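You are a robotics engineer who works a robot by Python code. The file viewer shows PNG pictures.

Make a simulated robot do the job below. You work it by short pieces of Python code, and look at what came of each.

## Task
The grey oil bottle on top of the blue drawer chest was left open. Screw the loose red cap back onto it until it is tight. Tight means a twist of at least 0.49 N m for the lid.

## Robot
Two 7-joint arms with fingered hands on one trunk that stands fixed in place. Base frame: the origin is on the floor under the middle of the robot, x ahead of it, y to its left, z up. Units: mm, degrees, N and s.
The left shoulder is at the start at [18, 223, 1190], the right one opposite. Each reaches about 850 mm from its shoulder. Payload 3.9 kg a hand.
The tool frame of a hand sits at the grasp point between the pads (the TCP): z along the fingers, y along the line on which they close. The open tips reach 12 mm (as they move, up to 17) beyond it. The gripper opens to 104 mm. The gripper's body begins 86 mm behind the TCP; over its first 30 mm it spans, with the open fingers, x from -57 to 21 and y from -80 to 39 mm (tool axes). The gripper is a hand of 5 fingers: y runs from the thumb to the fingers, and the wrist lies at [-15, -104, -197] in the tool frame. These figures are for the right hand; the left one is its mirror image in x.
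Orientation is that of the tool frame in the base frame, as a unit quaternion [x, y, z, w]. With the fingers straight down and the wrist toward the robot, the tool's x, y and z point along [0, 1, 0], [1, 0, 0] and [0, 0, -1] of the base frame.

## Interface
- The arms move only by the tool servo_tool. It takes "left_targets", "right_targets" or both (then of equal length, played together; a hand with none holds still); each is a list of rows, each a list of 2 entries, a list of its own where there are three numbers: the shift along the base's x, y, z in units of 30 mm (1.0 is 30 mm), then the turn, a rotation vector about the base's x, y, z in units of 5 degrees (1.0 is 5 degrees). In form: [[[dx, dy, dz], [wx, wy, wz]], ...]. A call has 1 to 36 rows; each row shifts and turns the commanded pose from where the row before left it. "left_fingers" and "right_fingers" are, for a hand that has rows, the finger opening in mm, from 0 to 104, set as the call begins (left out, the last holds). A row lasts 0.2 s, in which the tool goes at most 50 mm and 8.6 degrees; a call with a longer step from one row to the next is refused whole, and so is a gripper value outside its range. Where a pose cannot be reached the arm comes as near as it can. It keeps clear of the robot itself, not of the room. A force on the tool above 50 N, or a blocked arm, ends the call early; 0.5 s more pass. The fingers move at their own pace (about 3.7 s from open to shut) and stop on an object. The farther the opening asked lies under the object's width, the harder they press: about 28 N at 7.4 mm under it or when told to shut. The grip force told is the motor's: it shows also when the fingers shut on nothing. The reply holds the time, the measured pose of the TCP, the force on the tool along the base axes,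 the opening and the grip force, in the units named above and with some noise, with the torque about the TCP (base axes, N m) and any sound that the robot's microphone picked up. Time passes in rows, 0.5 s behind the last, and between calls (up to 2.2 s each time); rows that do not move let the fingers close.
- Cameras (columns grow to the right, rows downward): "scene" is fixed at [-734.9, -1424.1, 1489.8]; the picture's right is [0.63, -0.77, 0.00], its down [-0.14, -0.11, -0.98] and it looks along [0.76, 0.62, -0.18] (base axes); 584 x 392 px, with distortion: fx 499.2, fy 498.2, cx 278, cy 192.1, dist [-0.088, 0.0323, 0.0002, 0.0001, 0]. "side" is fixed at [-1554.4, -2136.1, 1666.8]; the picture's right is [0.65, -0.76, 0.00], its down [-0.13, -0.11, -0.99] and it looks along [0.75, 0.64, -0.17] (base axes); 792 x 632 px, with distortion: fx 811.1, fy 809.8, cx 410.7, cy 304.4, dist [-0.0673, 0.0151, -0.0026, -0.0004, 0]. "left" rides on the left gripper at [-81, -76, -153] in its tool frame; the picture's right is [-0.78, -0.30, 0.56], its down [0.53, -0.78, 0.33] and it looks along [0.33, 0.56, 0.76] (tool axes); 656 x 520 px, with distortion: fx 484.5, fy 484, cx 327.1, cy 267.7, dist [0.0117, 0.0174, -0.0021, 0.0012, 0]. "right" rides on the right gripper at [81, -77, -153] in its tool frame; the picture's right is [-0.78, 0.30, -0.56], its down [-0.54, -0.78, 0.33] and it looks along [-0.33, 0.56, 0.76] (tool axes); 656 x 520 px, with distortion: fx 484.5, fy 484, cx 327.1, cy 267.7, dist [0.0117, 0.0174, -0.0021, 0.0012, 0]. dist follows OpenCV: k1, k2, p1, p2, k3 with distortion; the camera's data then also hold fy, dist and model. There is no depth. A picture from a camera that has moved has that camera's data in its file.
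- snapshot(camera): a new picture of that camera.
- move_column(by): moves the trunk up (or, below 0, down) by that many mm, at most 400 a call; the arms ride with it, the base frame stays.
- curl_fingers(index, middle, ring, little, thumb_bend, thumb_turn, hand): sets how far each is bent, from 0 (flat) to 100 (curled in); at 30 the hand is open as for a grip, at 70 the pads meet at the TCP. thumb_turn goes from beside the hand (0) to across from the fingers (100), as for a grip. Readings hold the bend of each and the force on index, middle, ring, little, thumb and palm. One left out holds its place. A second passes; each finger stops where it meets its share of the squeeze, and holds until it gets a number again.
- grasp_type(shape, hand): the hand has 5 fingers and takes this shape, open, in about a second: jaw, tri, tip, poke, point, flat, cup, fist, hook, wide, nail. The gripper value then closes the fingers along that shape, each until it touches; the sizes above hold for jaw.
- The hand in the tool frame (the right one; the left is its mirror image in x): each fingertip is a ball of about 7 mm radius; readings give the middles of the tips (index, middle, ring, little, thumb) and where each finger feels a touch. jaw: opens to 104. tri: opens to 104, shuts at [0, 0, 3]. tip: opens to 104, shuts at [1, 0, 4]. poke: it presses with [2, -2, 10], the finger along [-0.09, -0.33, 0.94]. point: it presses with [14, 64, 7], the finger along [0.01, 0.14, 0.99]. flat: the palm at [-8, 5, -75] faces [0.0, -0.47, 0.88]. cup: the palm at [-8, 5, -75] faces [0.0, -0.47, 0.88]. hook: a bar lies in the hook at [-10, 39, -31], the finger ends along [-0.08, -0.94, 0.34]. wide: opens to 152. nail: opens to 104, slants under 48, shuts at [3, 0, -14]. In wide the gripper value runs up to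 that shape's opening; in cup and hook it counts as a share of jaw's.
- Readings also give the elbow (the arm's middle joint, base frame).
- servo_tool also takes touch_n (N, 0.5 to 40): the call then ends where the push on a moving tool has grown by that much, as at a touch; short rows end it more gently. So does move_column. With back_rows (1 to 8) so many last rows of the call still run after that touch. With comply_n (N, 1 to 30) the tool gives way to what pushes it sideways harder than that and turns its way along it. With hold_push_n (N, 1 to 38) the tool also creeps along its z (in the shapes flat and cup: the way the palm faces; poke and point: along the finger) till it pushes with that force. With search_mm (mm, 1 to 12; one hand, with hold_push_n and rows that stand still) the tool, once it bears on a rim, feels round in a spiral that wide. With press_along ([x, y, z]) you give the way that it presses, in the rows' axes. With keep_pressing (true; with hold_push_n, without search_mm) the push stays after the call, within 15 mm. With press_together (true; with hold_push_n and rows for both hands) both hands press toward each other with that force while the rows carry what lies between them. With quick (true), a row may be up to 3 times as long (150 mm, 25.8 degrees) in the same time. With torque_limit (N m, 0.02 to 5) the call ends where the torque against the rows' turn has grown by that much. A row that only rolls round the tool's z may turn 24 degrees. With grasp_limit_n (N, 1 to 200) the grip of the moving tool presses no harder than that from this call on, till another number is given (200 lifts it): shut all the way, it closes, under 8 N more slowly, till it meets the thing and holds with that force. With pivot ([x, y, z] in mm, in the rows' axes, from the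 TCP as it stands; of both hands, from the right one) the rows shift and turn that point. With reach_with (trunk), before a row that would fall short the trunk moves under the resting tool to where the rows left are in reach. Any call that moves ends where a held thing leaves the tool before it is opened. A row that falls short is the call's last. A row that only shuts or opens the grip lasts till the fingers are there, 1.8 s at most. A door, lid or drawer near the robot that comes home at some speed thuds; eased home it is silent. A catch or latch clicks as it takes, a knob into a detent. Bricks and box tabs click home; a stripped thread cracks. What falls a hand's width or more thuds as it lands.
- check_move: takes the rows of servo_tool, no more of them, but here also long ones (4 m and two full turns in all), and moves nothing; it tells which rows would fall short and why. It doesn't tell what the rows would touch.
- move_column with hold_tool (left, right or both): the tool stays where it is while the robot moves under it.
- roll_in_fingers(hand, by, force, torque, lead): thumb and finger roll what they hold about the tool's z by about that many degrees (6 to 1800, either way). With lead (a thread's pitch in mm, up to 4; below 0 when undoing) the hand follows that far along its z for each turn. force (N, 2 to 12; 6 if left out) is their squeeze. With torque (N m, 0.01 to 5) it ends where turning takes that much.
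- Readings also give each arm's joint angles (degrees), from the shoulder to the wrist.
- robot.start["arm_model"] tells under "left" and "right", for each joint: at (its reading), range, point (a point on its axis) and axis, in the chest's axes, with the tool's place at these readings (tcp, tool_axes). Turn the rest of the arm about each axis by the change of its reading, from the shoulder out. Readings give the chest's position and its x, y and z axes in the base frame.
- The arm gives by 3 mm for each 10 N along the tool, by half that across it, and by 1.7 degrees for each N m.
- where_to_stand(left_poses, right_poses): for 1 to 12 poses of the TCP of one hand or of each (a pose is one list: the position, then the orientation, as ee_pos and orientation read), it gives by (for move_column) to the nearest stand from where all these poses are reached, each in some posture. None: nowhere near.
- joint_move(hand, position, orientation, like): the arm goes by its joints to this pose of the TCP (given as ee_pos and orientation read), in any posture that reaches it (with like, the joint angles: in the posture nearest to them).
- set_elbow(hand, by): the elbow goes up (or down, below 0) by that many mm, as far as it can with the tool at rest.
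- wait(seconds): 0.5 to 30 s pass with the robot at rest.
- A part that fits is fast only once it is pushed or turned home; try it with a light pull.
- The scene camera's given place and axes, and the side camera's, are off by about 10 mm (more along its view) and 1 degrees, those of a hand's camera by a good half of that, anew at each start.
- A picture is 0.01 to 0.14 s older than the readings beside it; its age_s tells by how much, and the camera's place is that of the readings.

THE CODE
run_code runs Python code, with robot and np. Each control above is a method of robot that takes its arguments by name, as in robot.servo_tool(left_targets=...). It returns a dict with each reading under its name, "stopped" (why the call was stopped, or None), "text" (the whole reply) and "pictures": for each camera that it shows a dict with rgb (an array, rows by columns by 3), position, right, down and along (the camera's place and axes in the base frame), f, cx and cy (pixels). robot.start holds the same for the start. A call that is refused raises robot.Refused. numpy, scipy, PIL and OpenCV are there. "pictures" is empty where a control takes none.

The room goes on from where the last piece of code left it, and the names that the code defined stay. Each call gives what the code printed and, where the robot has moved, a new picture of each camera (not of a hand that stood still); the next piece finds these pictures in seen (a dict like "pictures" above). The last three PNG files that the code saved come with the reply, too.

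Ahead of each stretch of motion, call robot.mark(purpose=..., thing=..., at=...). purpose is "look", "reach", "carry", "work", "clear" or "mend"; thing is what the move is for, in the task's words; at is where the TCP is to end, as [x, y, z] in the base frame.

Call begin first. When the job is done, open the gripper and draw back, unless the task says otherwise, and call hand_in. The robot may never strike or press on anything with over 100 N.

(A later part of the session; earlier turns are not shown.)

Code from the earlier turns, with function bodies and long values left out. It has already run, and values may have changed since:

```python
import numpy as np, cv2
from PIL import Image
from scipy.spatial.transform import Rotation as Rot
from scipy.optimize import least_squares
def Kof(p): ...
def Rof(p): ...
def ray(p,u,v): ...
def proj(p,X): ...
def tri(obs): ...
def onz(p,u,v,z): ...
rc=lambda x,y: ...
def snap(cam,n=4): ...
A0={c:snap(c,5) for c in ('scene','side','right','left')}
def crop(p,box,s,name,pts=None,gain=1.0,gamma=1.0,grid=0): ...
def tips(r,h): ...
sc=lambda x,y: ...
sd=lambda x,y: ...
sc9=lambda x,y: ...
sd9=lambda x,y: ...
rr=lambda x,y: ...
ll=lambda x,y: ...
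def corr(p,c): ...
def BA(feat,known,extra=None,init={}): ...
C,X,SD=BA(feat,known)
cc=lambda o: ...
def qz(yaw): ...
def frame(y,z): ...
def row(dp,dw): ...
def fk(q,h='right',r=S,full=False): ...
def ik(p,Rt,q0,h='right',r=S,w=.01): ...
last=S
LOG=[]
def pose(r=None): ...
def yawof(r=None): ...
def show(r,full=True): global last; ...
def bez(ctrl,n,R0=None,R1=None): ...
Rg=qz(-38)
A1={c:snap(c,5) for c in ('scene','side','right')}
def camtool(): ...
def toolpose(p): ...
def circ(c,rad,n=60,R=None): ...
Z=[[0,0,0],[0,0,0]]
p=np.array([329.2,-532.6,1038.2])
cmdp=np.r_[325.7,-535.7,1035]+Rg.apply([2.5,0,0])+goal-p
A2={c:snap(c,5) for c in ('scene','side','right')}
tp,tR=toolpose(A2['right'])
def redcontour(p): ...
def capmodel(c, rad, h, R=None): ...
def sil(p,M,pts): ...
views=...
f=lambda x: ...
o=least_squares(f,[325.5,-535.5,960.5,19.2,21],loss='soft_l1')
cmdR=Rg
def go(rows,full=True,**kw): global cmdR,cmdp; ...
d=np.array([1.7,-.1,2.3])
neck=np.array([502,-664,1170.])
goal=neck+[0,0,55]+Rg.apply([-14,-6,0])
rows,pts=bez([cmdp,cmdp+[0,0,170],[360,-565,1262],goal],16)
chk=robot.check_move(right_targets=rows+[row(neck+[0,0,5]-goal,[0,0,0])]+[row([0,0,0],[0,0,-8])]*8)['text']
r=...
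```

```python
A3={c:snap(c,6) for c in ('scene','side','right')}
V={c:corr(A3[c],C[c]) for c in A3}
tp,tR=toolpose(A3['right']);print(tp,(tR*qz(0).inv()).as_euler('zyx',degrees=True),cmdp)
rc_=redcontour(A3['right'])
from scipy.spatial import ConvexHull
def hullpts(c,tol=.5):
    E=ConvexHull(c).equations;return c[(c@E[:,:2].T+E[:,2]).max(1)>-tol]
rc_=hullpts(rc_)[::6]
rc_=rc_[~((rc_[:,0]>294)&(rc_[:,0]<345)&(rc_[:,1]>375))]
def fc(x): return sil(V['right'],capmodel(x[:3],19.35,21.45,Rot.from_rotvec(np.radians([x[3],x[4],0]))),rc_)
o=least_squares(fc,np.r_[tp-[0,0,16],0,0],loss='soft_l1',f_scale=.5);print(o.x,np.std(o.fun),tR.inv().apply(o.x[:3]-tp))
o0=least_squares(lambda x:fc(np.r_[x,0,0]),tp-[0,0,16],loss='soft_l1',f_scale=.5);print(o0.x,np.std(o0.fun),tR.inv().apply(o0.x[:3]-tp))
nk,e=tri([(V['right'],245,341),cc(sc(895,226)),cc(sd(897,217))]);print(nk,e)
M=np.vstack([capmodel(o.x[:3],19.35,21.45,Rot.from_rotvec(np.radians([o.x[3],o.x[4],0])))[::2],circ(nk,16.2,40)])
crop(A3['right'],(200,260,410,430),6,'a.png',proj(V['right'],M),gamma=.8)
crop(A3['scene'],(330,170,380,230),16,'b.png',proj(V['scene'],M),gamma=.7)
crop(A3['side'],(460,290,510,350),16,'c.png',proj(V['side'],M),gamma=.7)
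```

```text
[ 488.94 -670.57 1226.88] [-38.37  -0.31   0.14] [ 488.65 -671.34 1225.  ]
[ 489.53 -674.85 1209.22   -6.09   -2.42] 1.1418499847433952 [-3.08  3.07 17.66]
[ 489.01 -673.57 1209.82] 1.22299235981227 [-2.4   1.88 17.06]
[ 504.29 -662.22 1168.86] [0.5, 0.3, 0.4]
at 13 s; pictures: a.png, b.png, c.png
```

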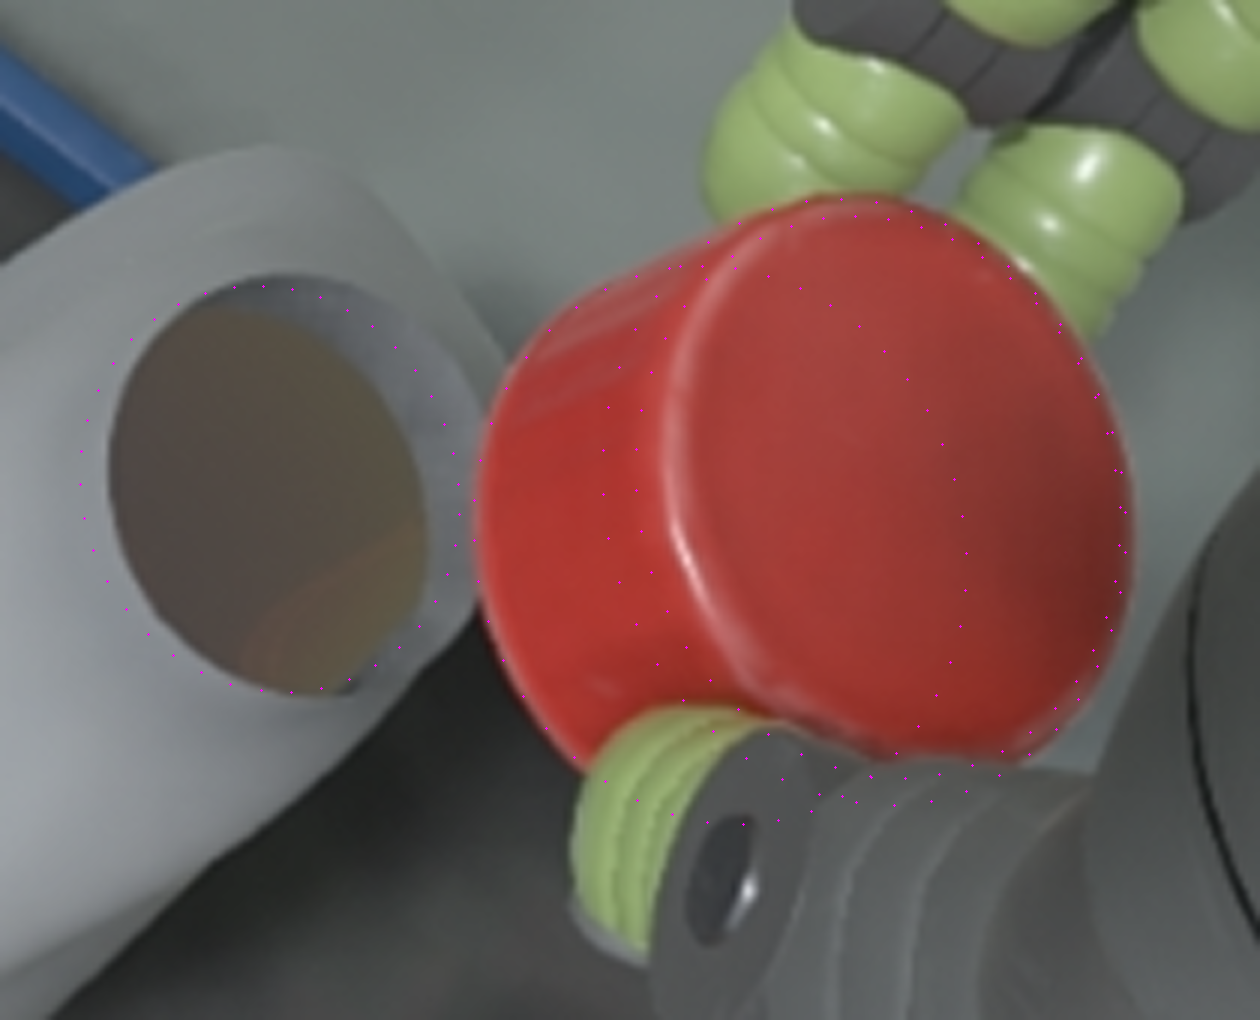

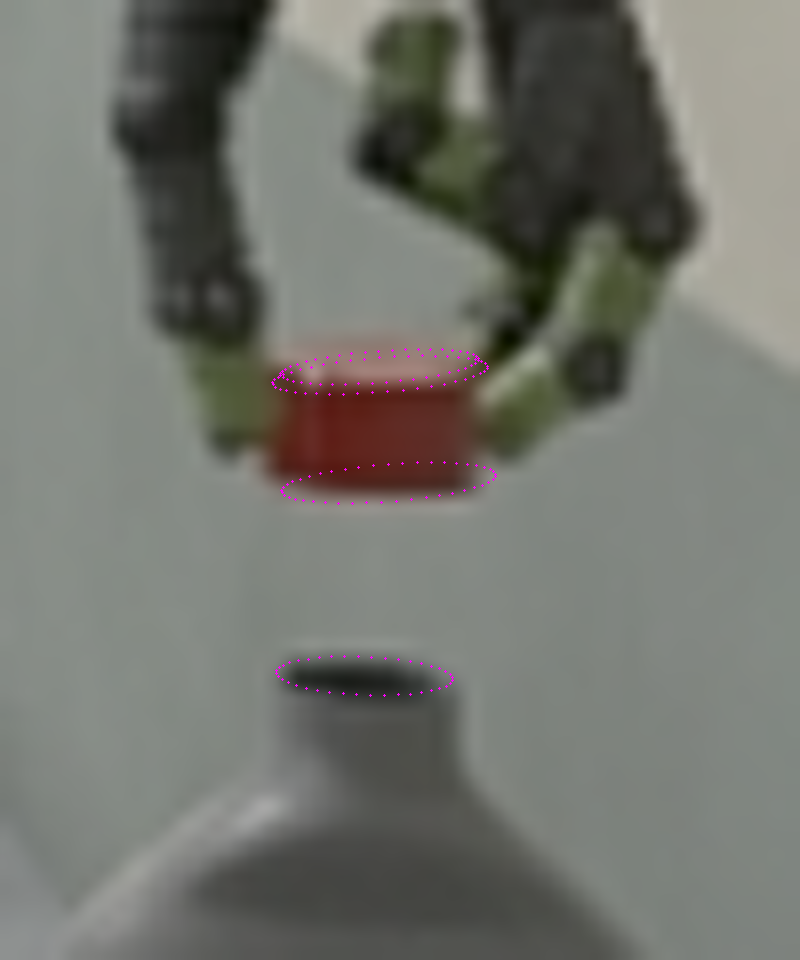

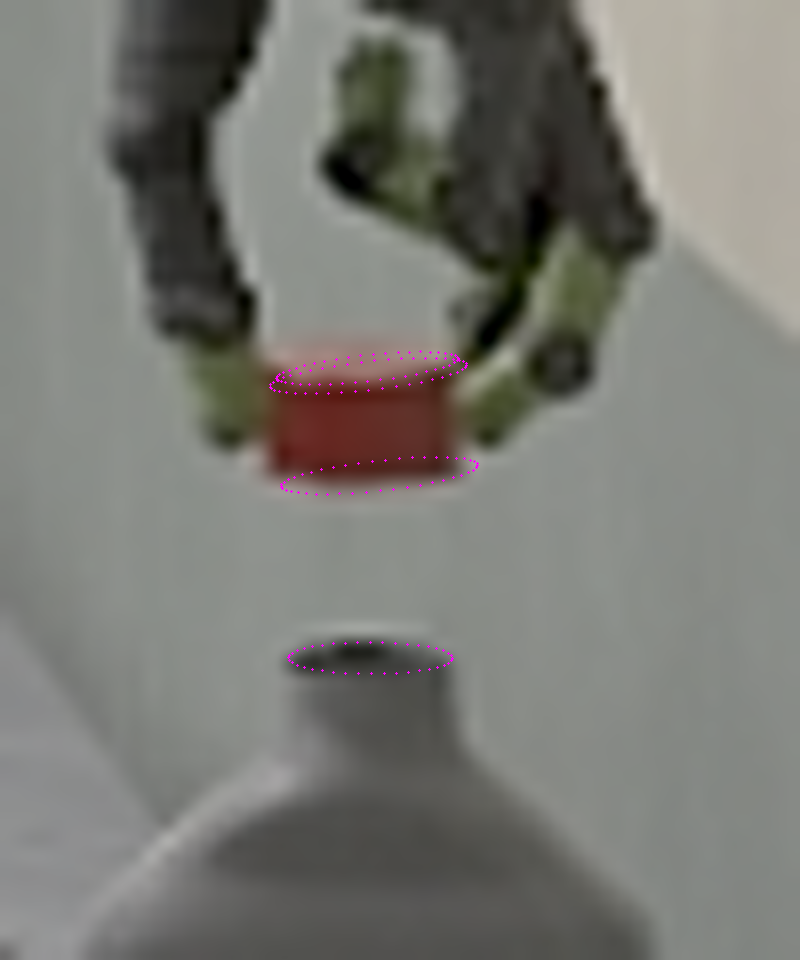

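```python
rc_=hullpts(redcontour(A3['right']))[::6]
rc_=rc_[~((rc_[:,0]>294)&(rc_[:,0]<374)&(rc_[:,1]>372))]
def sub(p,b):
    a=np.zeros_like(p['rgb']);a[b[1]:b[3],b[0]:b[2]]=p['rgb'][b[1]:b[3],b[0]:b[2]];return {'rgb':a}
# centres of the cap's outline in the fixed cameras
cs=np.array([330+372/16-.5,170+420/16-.5]);cd=np.array([460+363/16-.5,290+412/16-.5])
def fc2(x):
    R=Rot.from_rotvec(np.radians([x[3],x[4],0]));mid=x[:3]+R.apply([0,0,10.7])
    return np.r_[sil(V['right'],capmodel(x[:3],19.35,21.45,R),rc_),6*(proj(V['scene'],mid)[0]-cs),6*(proj(V['side'],mid)[0]-cd)]
o=least_squares(fc2,np.r_[tp-[0,0,16],0,0]);print(o.x,np.std(o.fun),o.fun[-4:]/6,tR.inv().apply(o.x[:3]-tp))
o0=least_squares(lambda x:fc2(np.r_[x,0,0]),tp-[0,0,16]);print(o0.x,np.std(o0.fun),o0.fun[-4:]/6,tR.inv().apply(o0.x[:3]-tp))
rim=np.array([(108,460),(120,390),(160,325),(220,285),(290,273),(350,285),(410,322),(455,375),(130,565),(170,630),(230,680),(300,697),(350,693)])/6+[200,260]-.5
ns=np.array([330+368/16-.5,170+680/16-.5]);nd=np.array([460+369/16-.5,290+660/16-.5])
on=least_squares(lambda x:np.r_[sil(V['right'],circ(x[:3],x[3],120),rim),3*(proj(V['scene'],x[:3])[0]-ns),3*(proj(V['side'],x[:3])[0]-nd)],np.r_[nk,16]);print(on.x,on.fun)
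M=np.vstack([capmodel(o0.x[:3],19.35,21.45)[::2],circ(on.x[:3],on.x[3],40)])
crop(A3['right'],(200,260,410,430),6,'a.png',proj(V['right'],M),gamma=.8)
crop(A3['scene'],(330,170,380,230),16,'b.png',proj(V['scene'],M),gamma=.7)
```

```text
[ 489.37 -674.16 1210.31   -7.42   -3.09] 0.5723148549127898 [ 0.43 -0.07  0.36  0.28] [-2.63  2.52 16.57]
[ 488.71 -672.86 1210.64] 0.7227340757923605 [ 0.44 -0.21  0.37  0.15] [-2.03  1.2  16.23]
[ 504.06 -664.56 1169.42   16.88] [-0.63 -0.12  0.29  0.43  0.45  0.4   0.02 -0.3  -0.83 -0.3   0.51  0.13
 -0.05  1.26 -0.96  2.   -0.6 ]
at 13 s; pictures: a.png, b.png
```

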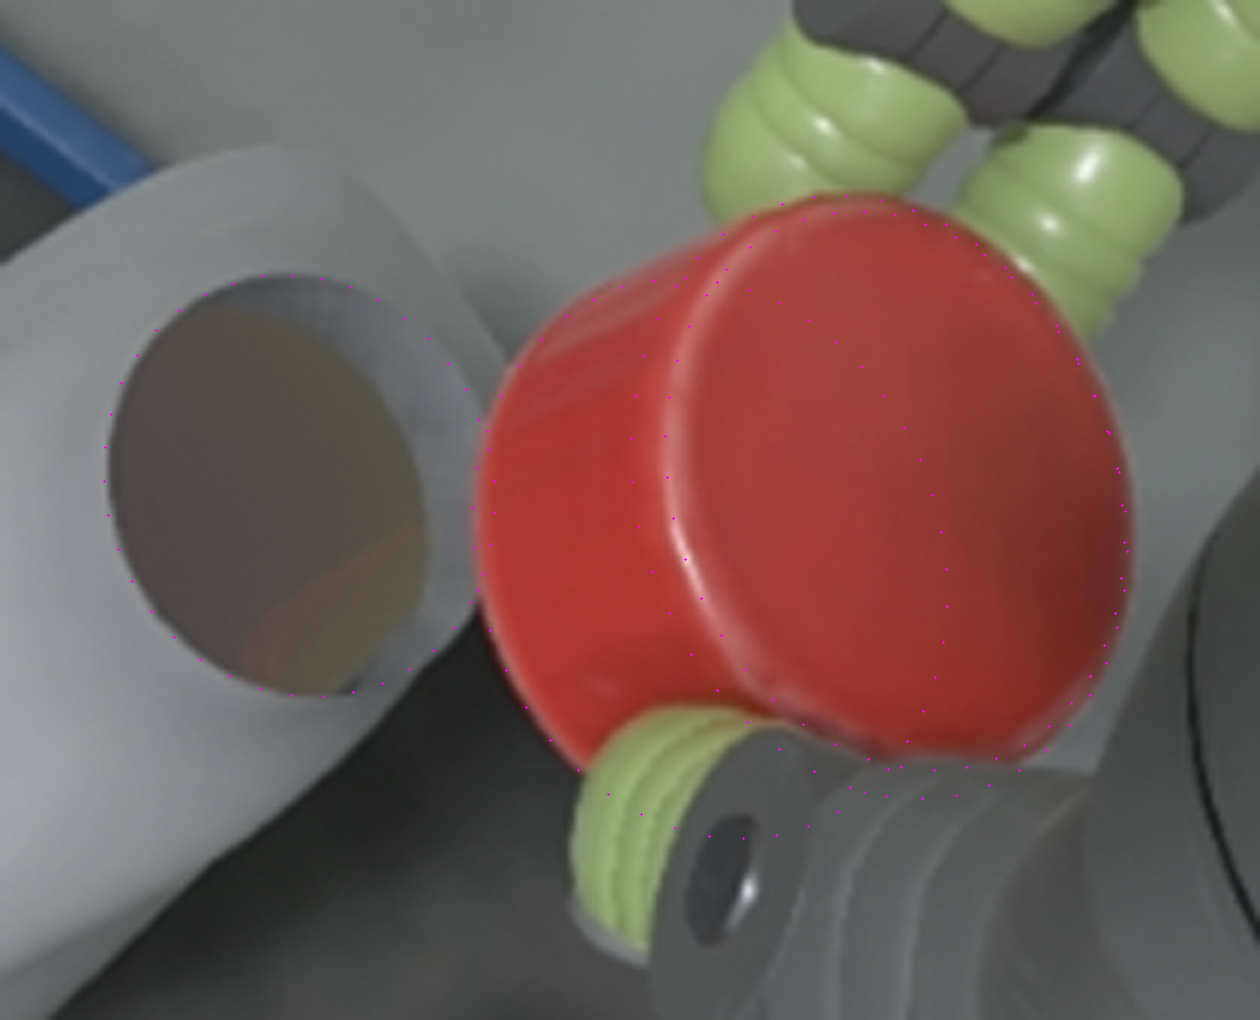

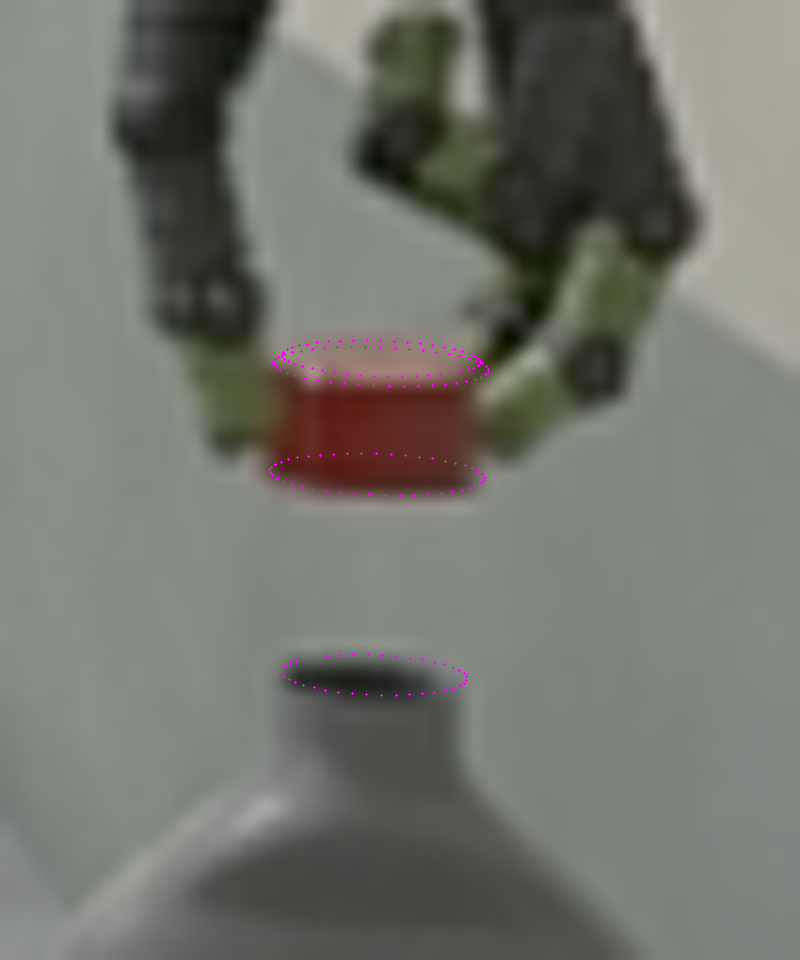

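```python
neck=on.x[:3].copy()
capT=tR.inv().apply(o0.x[:3]-tp)
R1=qz(-33)
goal=cmdp+np.r_[(neck-o0.x[:3])[:2],-36]
rows,pts=bez([cmdp,[goal[0],goal[1],cmdp[2]-8],goal],7,cmdR,R1)
chk=robot.check_move(right_targets=rows+[row([0,0,-20],[0,0,0])])['text'];print(chk)
if chk.startswith('every'):
    robot.mark(purpose='carry',thing='red cap',at=[float(goal[0]),float(goal[1]),1175.])
    r=go(rows)
    A4={c:snap(c,6) for c in ('scene','side','right')}
    V={c:corr(A4[c],C[c]) for c in A4}
    tp,tR=toolpose(A4['right']);print(tp,(tR*qz(0).inv()).as_euler('zyx',degrees=True),tp+tR.apply(capT)-neck)
    M=np.vstack([capmodel(tp+tR.apply(capT),19.35,21.45)[::2],circ(neck,16.9,40),circ(neck-[0,0,16],16.9,40)])
    crop(A4['right'],(200,260,410,430),6,'a.png',proj(V['right'],M),gamma=.8)
    crop(A4['scene'],(330,180,380,230),16,'b.png',None,gamma=.7)
    crop(A4['side'],(460,300,510,350),16,'c.png',None,gamma=.7)
```

```text
every row is in reach
right fingertips at the last pose, as now bent (base frame): [[528.0, -667.0, 1167.0], [519.0, -683.0, 1167.0], [487.0, -681.0, 1237.0], [480.0, -691.0, 1242.0], [485.0, -650.0, 1168.0]]
t 14.4 stop None pos [505.2, -663.0, 1190.3] ypr [-33.44  -0.16  -0.05] F [-0.2, 1.2, -0.4] T [0.05, 0.0, 0.02] w 28.3 g 28.0
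  ff [13.6, 12.8, 0.0, 0.0, 27.5, 0.1] tips [[9.2, 22.3, 3.2], [-9.6, 22.6, 4.1], [-25.2, -3.8, -65.9], [-36.9, -5.1, -71.0], [-0.3, -22.7, 3.6]] bend [59.0, 58.0, 100.0, 100.0, 57.0, 100.0] q [-38.9, 118.0, 46.6, 50.5, -85.1, 69.0, -163.8]
   {'right_touch': [[8.1, 18.1, 4.5], [-7.5, 19.3, 3.5], None, None, [0.1, -18.8, 3.3]], "right joints allow a turn about the tool's z of": [70.0, 0.0]}
  cmd [ 504.   -663.04 1189.  ]
[ 505.21 -661.76 1190.49] [-33.75  -0.24  -0.  ] [1.09 0.45 4.84]
at 14 s; pictures: scene, right, side, a.png, b.png, c.png
```

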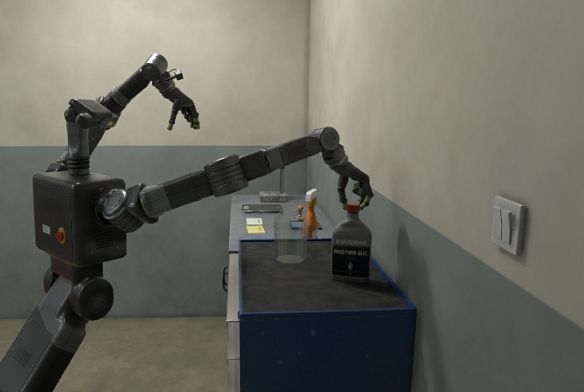

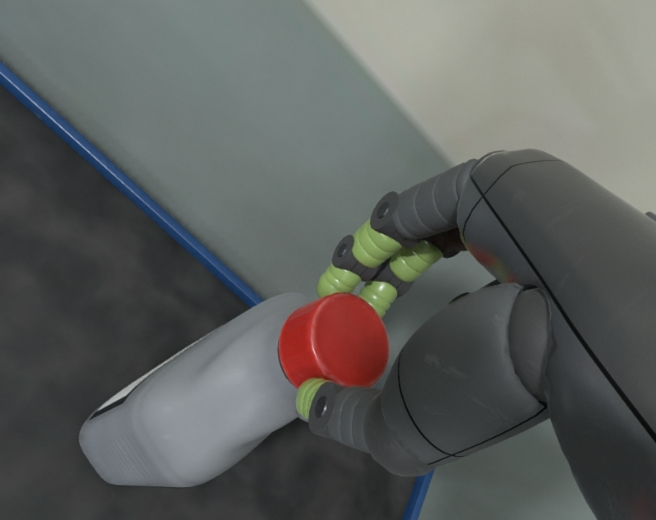

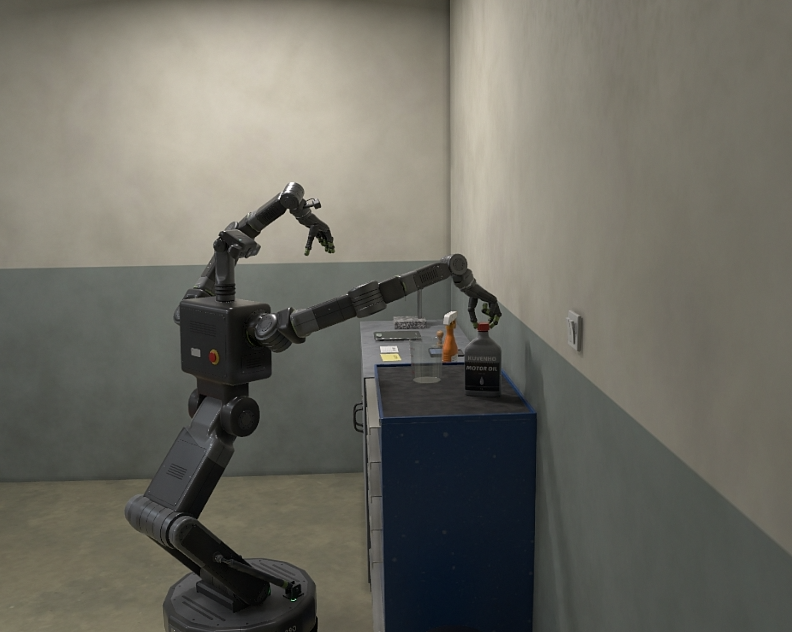

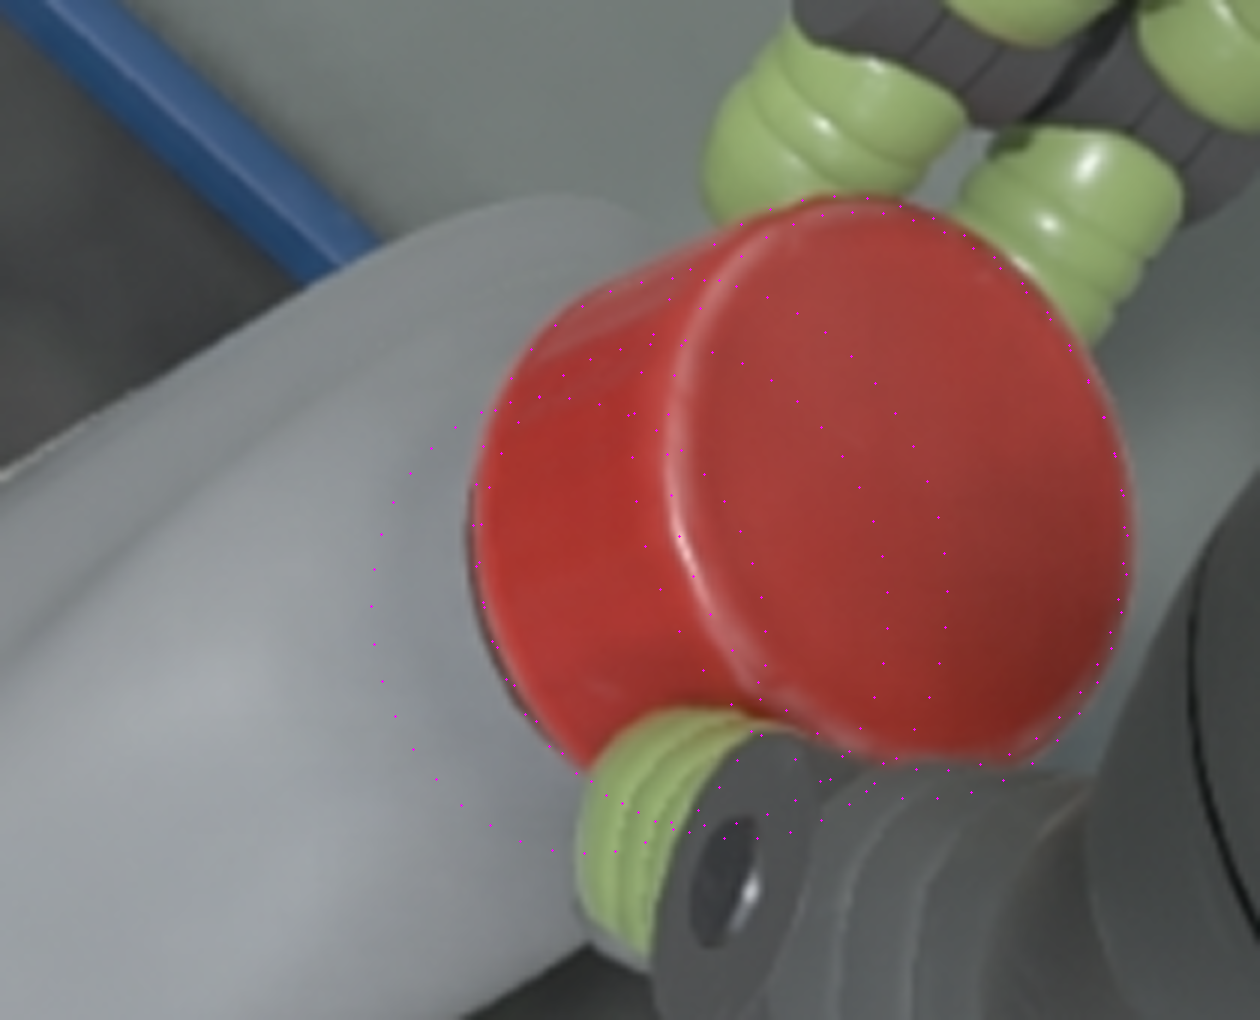

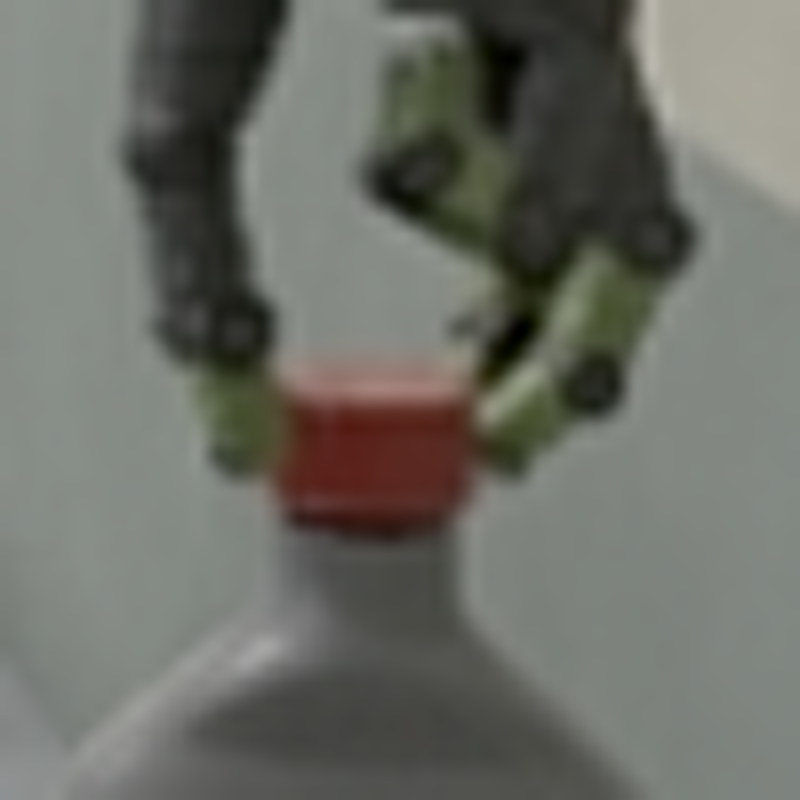

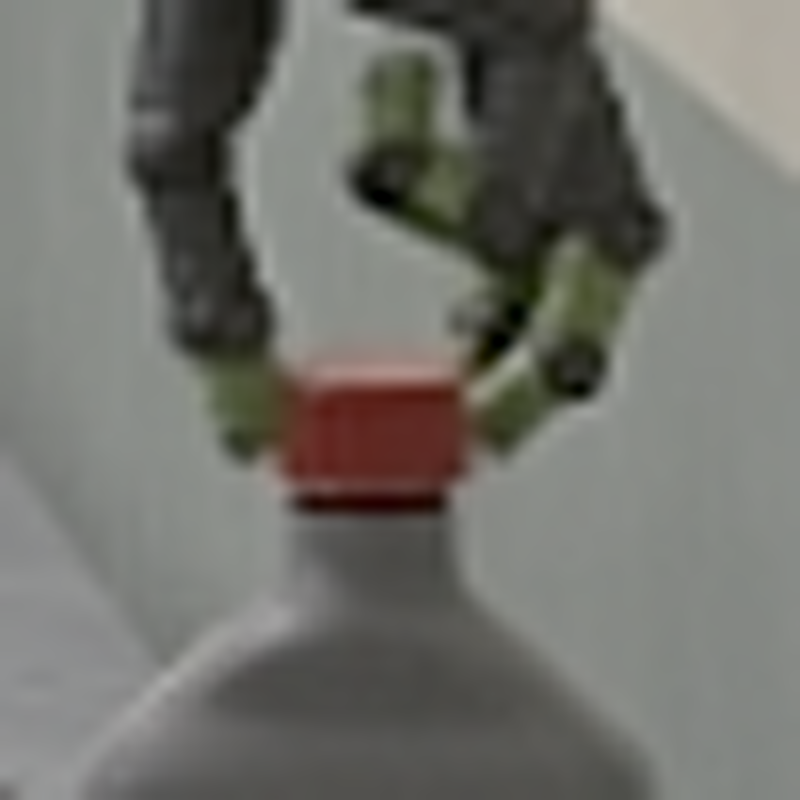

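```python
robot.mark(purpose='carry',thing='red cap',at=[504.,-662.5,1173.])
r=go([row([-.4,.2,-2.5],[0,0,0])]+[row([0,0,-1.5],[0,0,0])]*14,touch_n=3)
print(r['text'])
def look(n=5,model=False):
    global A,V,tp,tR
    A={c:snap(c,n) for c in ('scene','side','right')}
    V={c:corr(A[c],C[c]) for c in A}
    tp,tR=toolpose(A['right']);print('tool',tp,(tR*qz(0).inv()).as_euler('zyx',degrees=True),'cap-neck',tp+tR.apply(capT)-neck)
    crop(A['right'],(200,260,410,430),5,'a.png',None,gamma=.8)
    crop(A['scene'],(320,180,385,290),8,'b.png',None,gamma=.7)
    crop(A['side'],(450,298,515,408),8,'c.png',None,gamma=.7)
    Image.fromarray(np.hstack([np.array(Image.open('b.png')),np.array(Image.open('c.png'))])).save('b.png')
    import os;os.remove('c.png')
    return A
A5=look()
```

```text
t 16.4 stop stopped in row 7 (right hand): the force on the tool changed by as much as was asked; the commanded pose now lies on the row's line, as far along as the tool got pos [504.0, -662.0, 1183.1] ypr [-33.44  -0.31  -0.09] F [1.7, -0.1, 2.2] T [0.03, -0.01, 0.07] w 28.3 g 28.3
  ff [14.0, 14.0, 0.0, 0.1, 27.2, 0.1] tips [[9.2, 22.3, 3.2], [-9.6, 22.6, 4.1], [-25.2, -3.8, -65.9], [-36.9, -5.1, -71.0], [-1.2, -23.3, 3.1]] bend [59.0, 58.0, 100.0, 100.0, 58.0, 100.0] q [-38.5, 117.0, 45.8, 52.5, -85.8, 68.1, -162.7]
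   {'right_touch': [[7.0, 17.8, 3.8], [-7.7, 19.8, 4.2], None, None, [-1.2, -19.3, 2.8]], "right joints allow a turn about the tool's z of": [70.0, 0.0], 'stopped in row 7 (right hand)': "the force on the tool changed by as much as was asked; the commanded pose now lies on the row's line, as far along as the tool got"}
  cmd [ 503.6  -662.84 1165.5 ]
time_s: 16.4
left_ee_pos: [365.0, -63.4, 1403.3]
left_orientation: [0.707, 0.707, 0.0, 0.0]
left_ft_force: [0.6, 0.6, -0.6]
left_wrist_torque: [-0.04, 0.02, 0.02]
left_width: 103.8
left_gripper_force: 0.0
left_shape: jaw
left_bend: [30.0, 30.0, 30.0, 30.0, 30.0, 97.0]
left_finger forces: [0.0, 0.1, 0.1, 0.1, 0.1, 0.0]
left_fingertips: [[-6.8, 57.8, 2.6], [11.2, 59.4, 4.2], [28.2, 60.1, -0.8], [42.6, 56.6, -18.4], [-0.3, -58.6, 1.8]]
left_joint angles: [142.6, 2.0, -75.8, 67.5, 97.8, -108.6, 68.6]
left_elbow: [220.1, 213.3, 1443.5]
right_ee_pos: [504.0, -662.0, 1183.1]
right_orientation: [0.881, 0.474, 0.002, 0.002]
right_ft_force: [1.7, -0.1, 2.2]
right_wrist_torque: [0.03, -0.01, 0.07]
right_width: 28.3
right_gripper_force: 28.3
right_shape: tri
right_bend: [59.0, 58.0, 100.0, 100.0, 58.0, 100.0]
right_finger forces: [14.0, 14.0, 0.0, 0.1, 27.2, 0.1]
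right_fingertips: [[9.2, 22.3, 3.2], [-9.6, 22.6, 4.1], [-25.2, -3.8, -65.9], [-36.9, -5.1, -71.0], [-1.2, -23.3, 3.1]]
right_touch: [[7.0, 17.8, 3.8], [-7.7, 19.8, 4.2], -, -, [-1.2, -19.3, 2.8]]
right_joint angles: [-38.5, 117.0, 45.8, 52.5, -85.8, 68.1, -162.7]
right_elbow: [132.4, -509.0, 1303.5]
right joints allow a turn about the tool's z of: [70.0, 0.0]
trunk travel left (down, up): [-305.0, 87.0]
chest position: [-20.7, -3.5, 1189.9]
chest axes: [[0.9996, 0.0001, -0.0294], [0.0, 1.0, 0.0026], [0.0294, -0.0026, 0.9996]]
stopped in row 7 (right hand): the force on the tool changed by as much as was asked; the commanded pose now lies on the row's line, as far along as the tool got
tool [ 504.38 -661.53 1181.08] [-33.85  -0.34   0.02] cap-neck [ 0.28  0.68 -4.57]
at 16 s; pictures: scene, right, side, a.png, b.png
```

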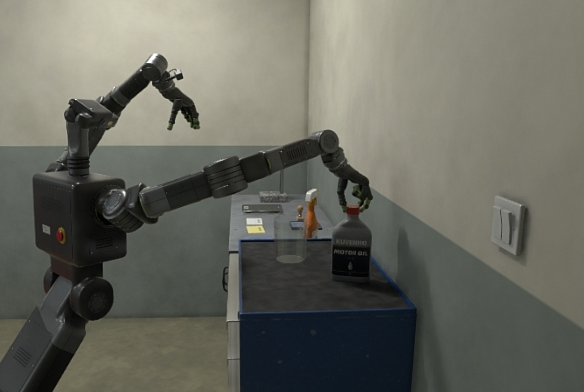

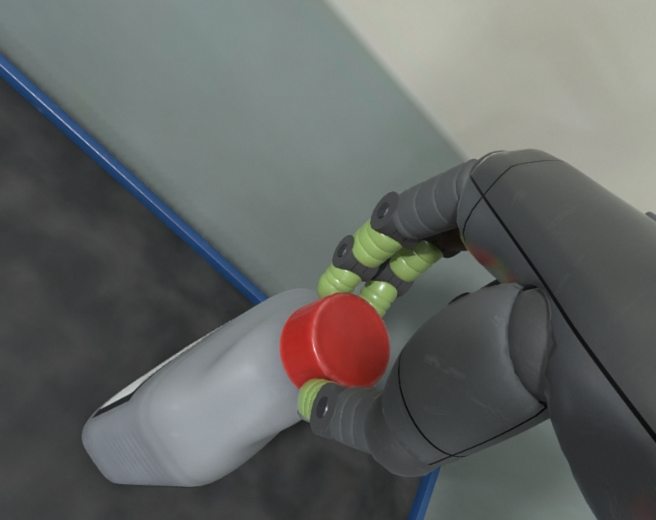

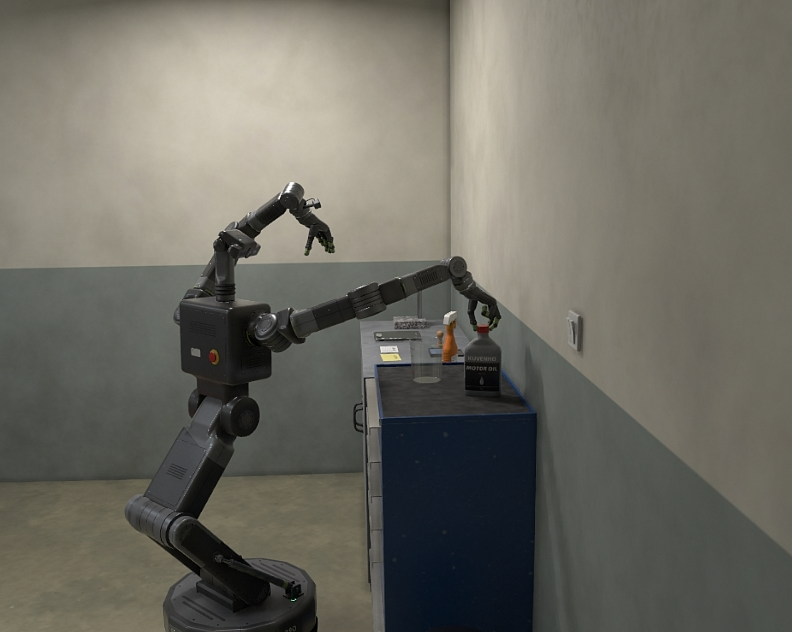

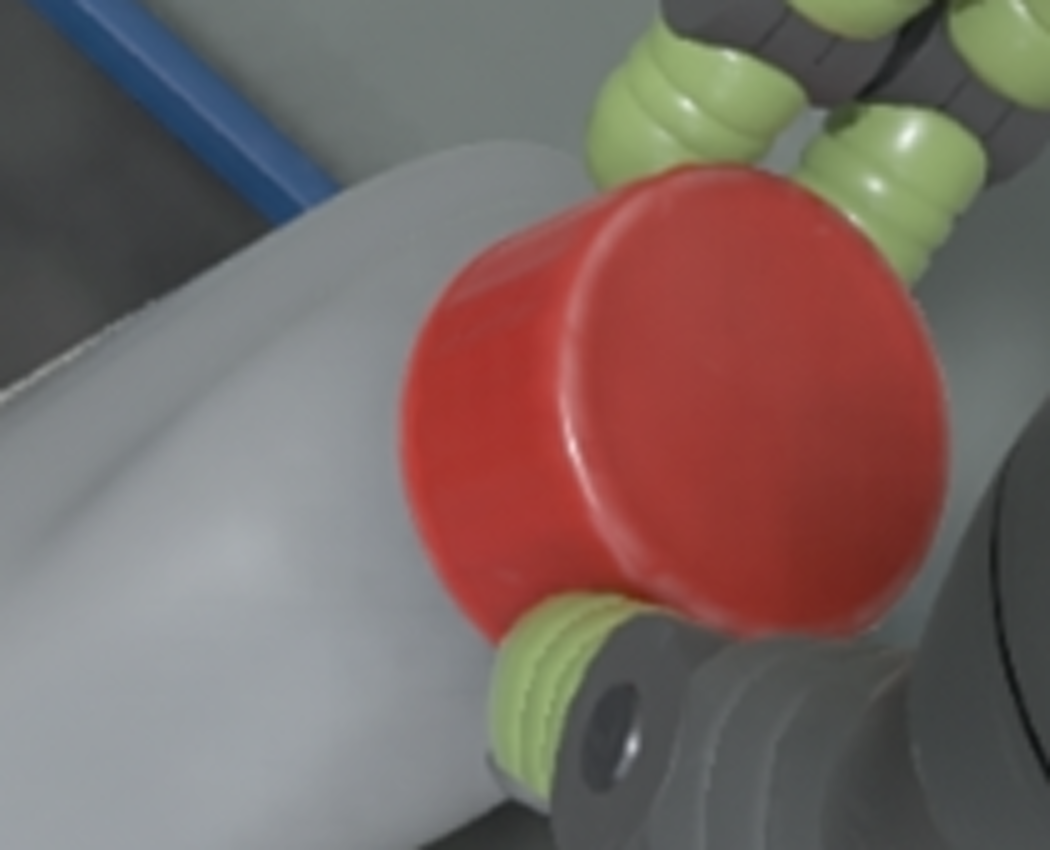

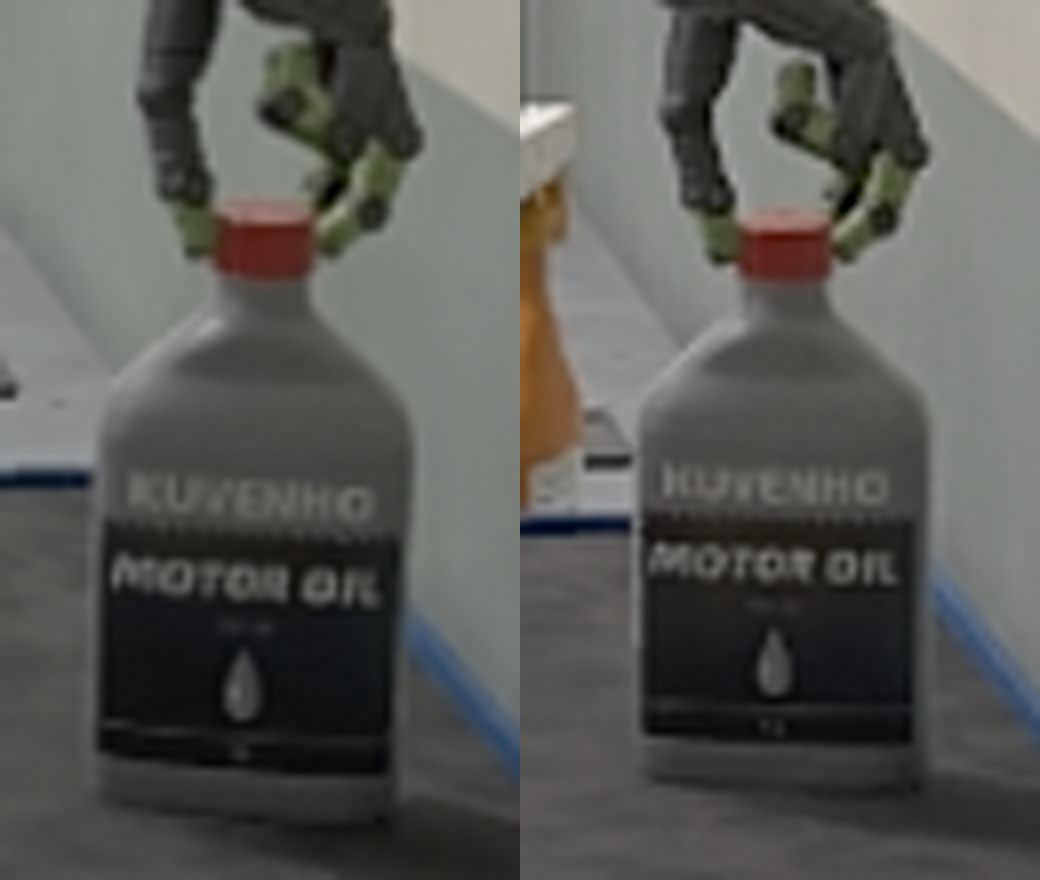

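```python
cmdp=np.array([503.6,-662.84,1181.])
robot.mark(purpose='work',thing='red cap',at=[504.,-662.,1175.])
r=go([Z]*7,hold_push_n=6)
A6=look()
```

```text
t 17.9 stop None pos [503.0, -661.0, 1182.9] ypr [-33.54  -0.52  -0.24] F [1.9, -0.9, 7.1] T [0.01, 0.03, -0.02] w 28.2 g 27.6
  ff [15.1, 14.8, 0.1, 0.0, 27.3, 0.1] tips [[9.2, 22.3, 3.2], [-9.6, 22.6, 4.1], [-25.2, -3.8, -65.9], [-36.9, -5.1, -71.0], [-1.2, -23.3, 3.1]] bend [59.0, 58.0, 100.0, 100.0, 58.0, 100.0] q [-38.4, 116.8, 45.7, 52.9, -86.0, 67.8, -162.4]
   {'left_mean force': [-0.18, -0.07, -0.07], 'right_mean force': [1.89, -0.83, 4.74], 'right_touch': [[6.1, 18.5, 4.1], [-8.0, 20.3, 3.4], None, None, [-1.4, -18.4, 3.4]], "right joints allow a turn about the tool's z of": [70.0, 0.0]}
  cmd [ 503.6  -662.84 1181.  ]
tool [ 502.88 -661.79 1180.83] [-33.78  -0.48  -0.08] cap-neck [-1.18  0.4  -4.82]
at 18 s; pictures: scene, side, a.png, b.png
```

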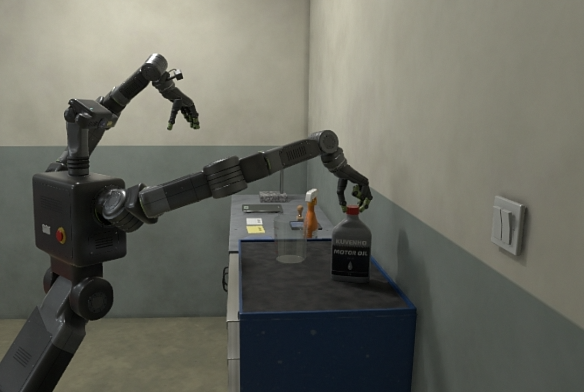

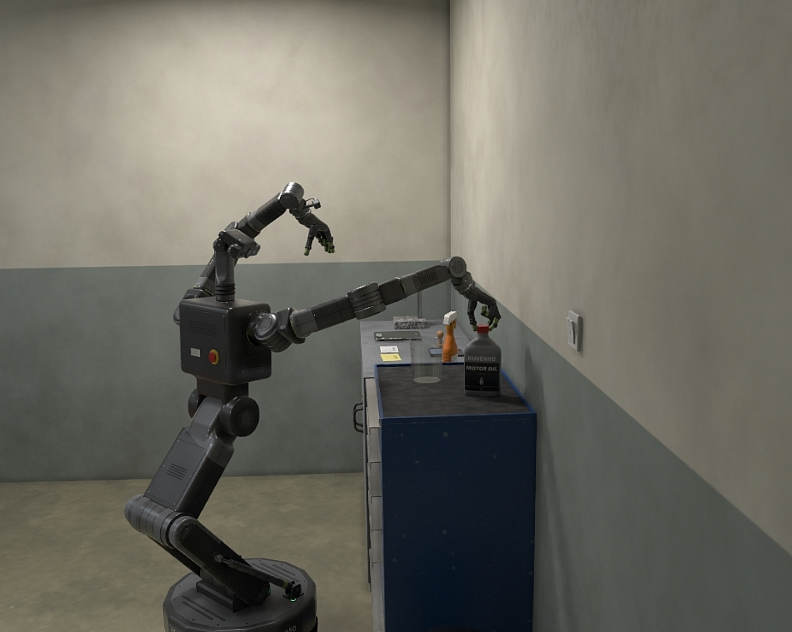

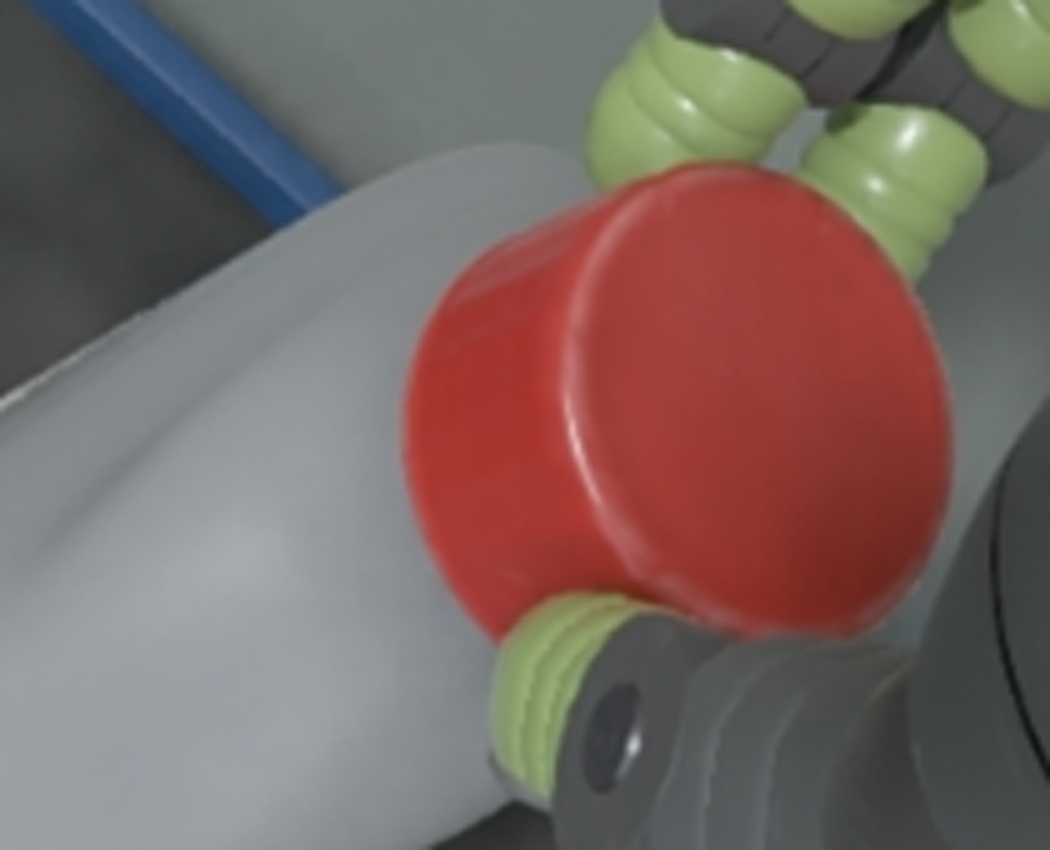

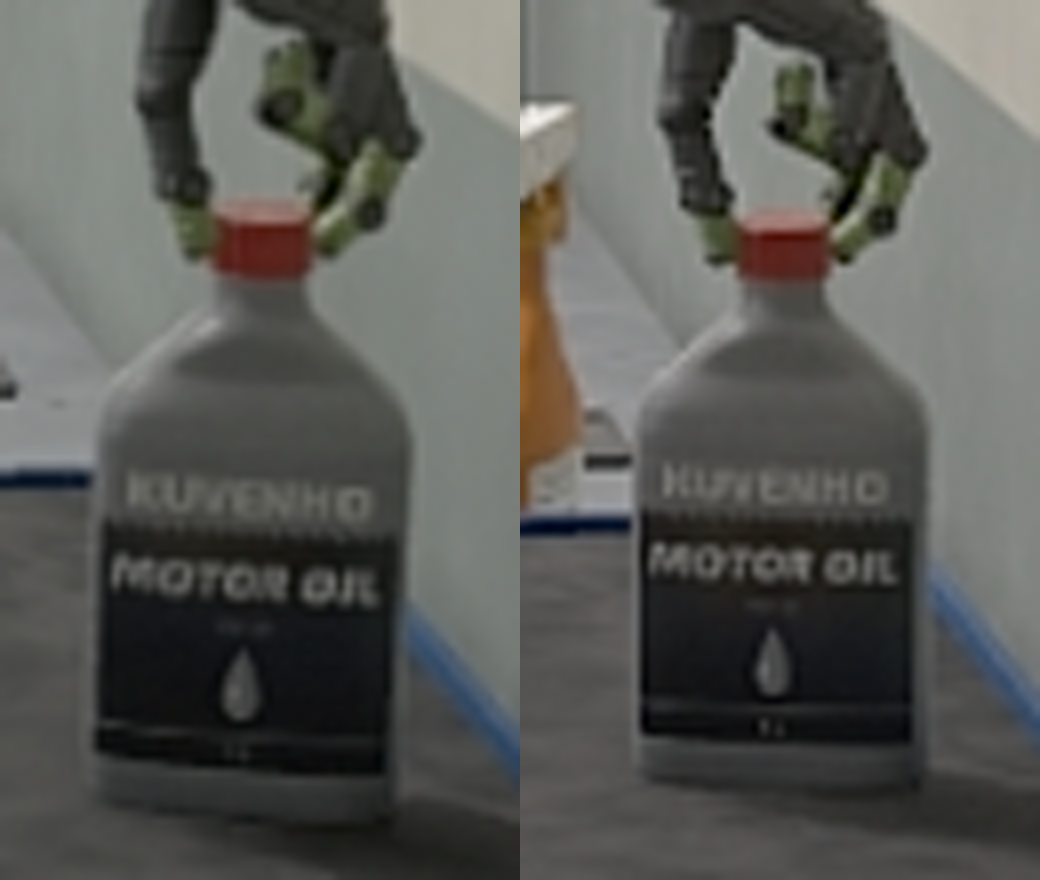

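```python
def ease(n):
    t=np.linspace(0,1,n+1);s=.5*t+.5*t*t*(3-2*t);return np.diff(s)
def turnrows(deg,n,shift=(0,0,0)): return [row(np.array(shift)*k,[0,0,deg*k]) for k in ease(n)]
piv=lambda:pose()[1].apply([-.6,.7,0]).tolist()
rows=turnrows(-67,14)
rows[0][0]=[.5/30,-.2/30,0];rows[1][0]=[.5/30,-.2/30,0]
chk=robot.check_move(right_targets=rows)['text'];print(chk)
if chk.startswith('every'):
    robot.mark(purpose='work',thing='red cap',at=[504.,-662.,1181.])
    r=go(rows,hold_push_n=6,torque_limit=.3,pivot=piv())
    A7=look()
```

```text
every row is in reach
right fingertips at the last pose, as now bent (base frame): [[509.0, -685.0, 1176.0], [490.0, -683.0, 1175.0], [480.0, -653.0, 1245.0], [469.0, -650.0, 1250.0], [508.0, -639.0, 1176.0]]
t 21.1 stop None pos [503.8, -662.8, 1181.7] ypr [-100.1    -0.32   -0.26] F [-1.0, 0.5, 6.9] T [-0.06, 0.01, 0.06] w 27.9 g 28.3
  ff [15.0, 13.3, 0.0, 0.0, 27.8, 0.0] tips [[8.3, 19.9, 4.5], [-10.0, 23.2, 2.3], [-25.2, -3.8, -65.9], [-36.9, -5.1, -71.0], [0.0, -23.1, 2.7]] bend [59.0, 58.0, 100.0, 100.0, 57.0, 100.0] q [-53.6, 139.2, 34.3, 28.6, -87.5, 89.7, -104.6]
   {'right_touch': [[8.2, 17.8, 4.9], [-7.2, 18.6, 3.6], None, None, [-1.3, -18.9, 3.3]], "right joints allow a turn about the tool's z of": [0.0, -70.0]}
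  cmd [ 504.6  -663.24 1181.  ]
tool [ 504.02 -662.92 1178.82] [-100.3    -0.43   -0.21] cap-neck [-2.12  0.76 -6.84]
at 21 s; pictures: scene, right, side, a.png, b.png
```

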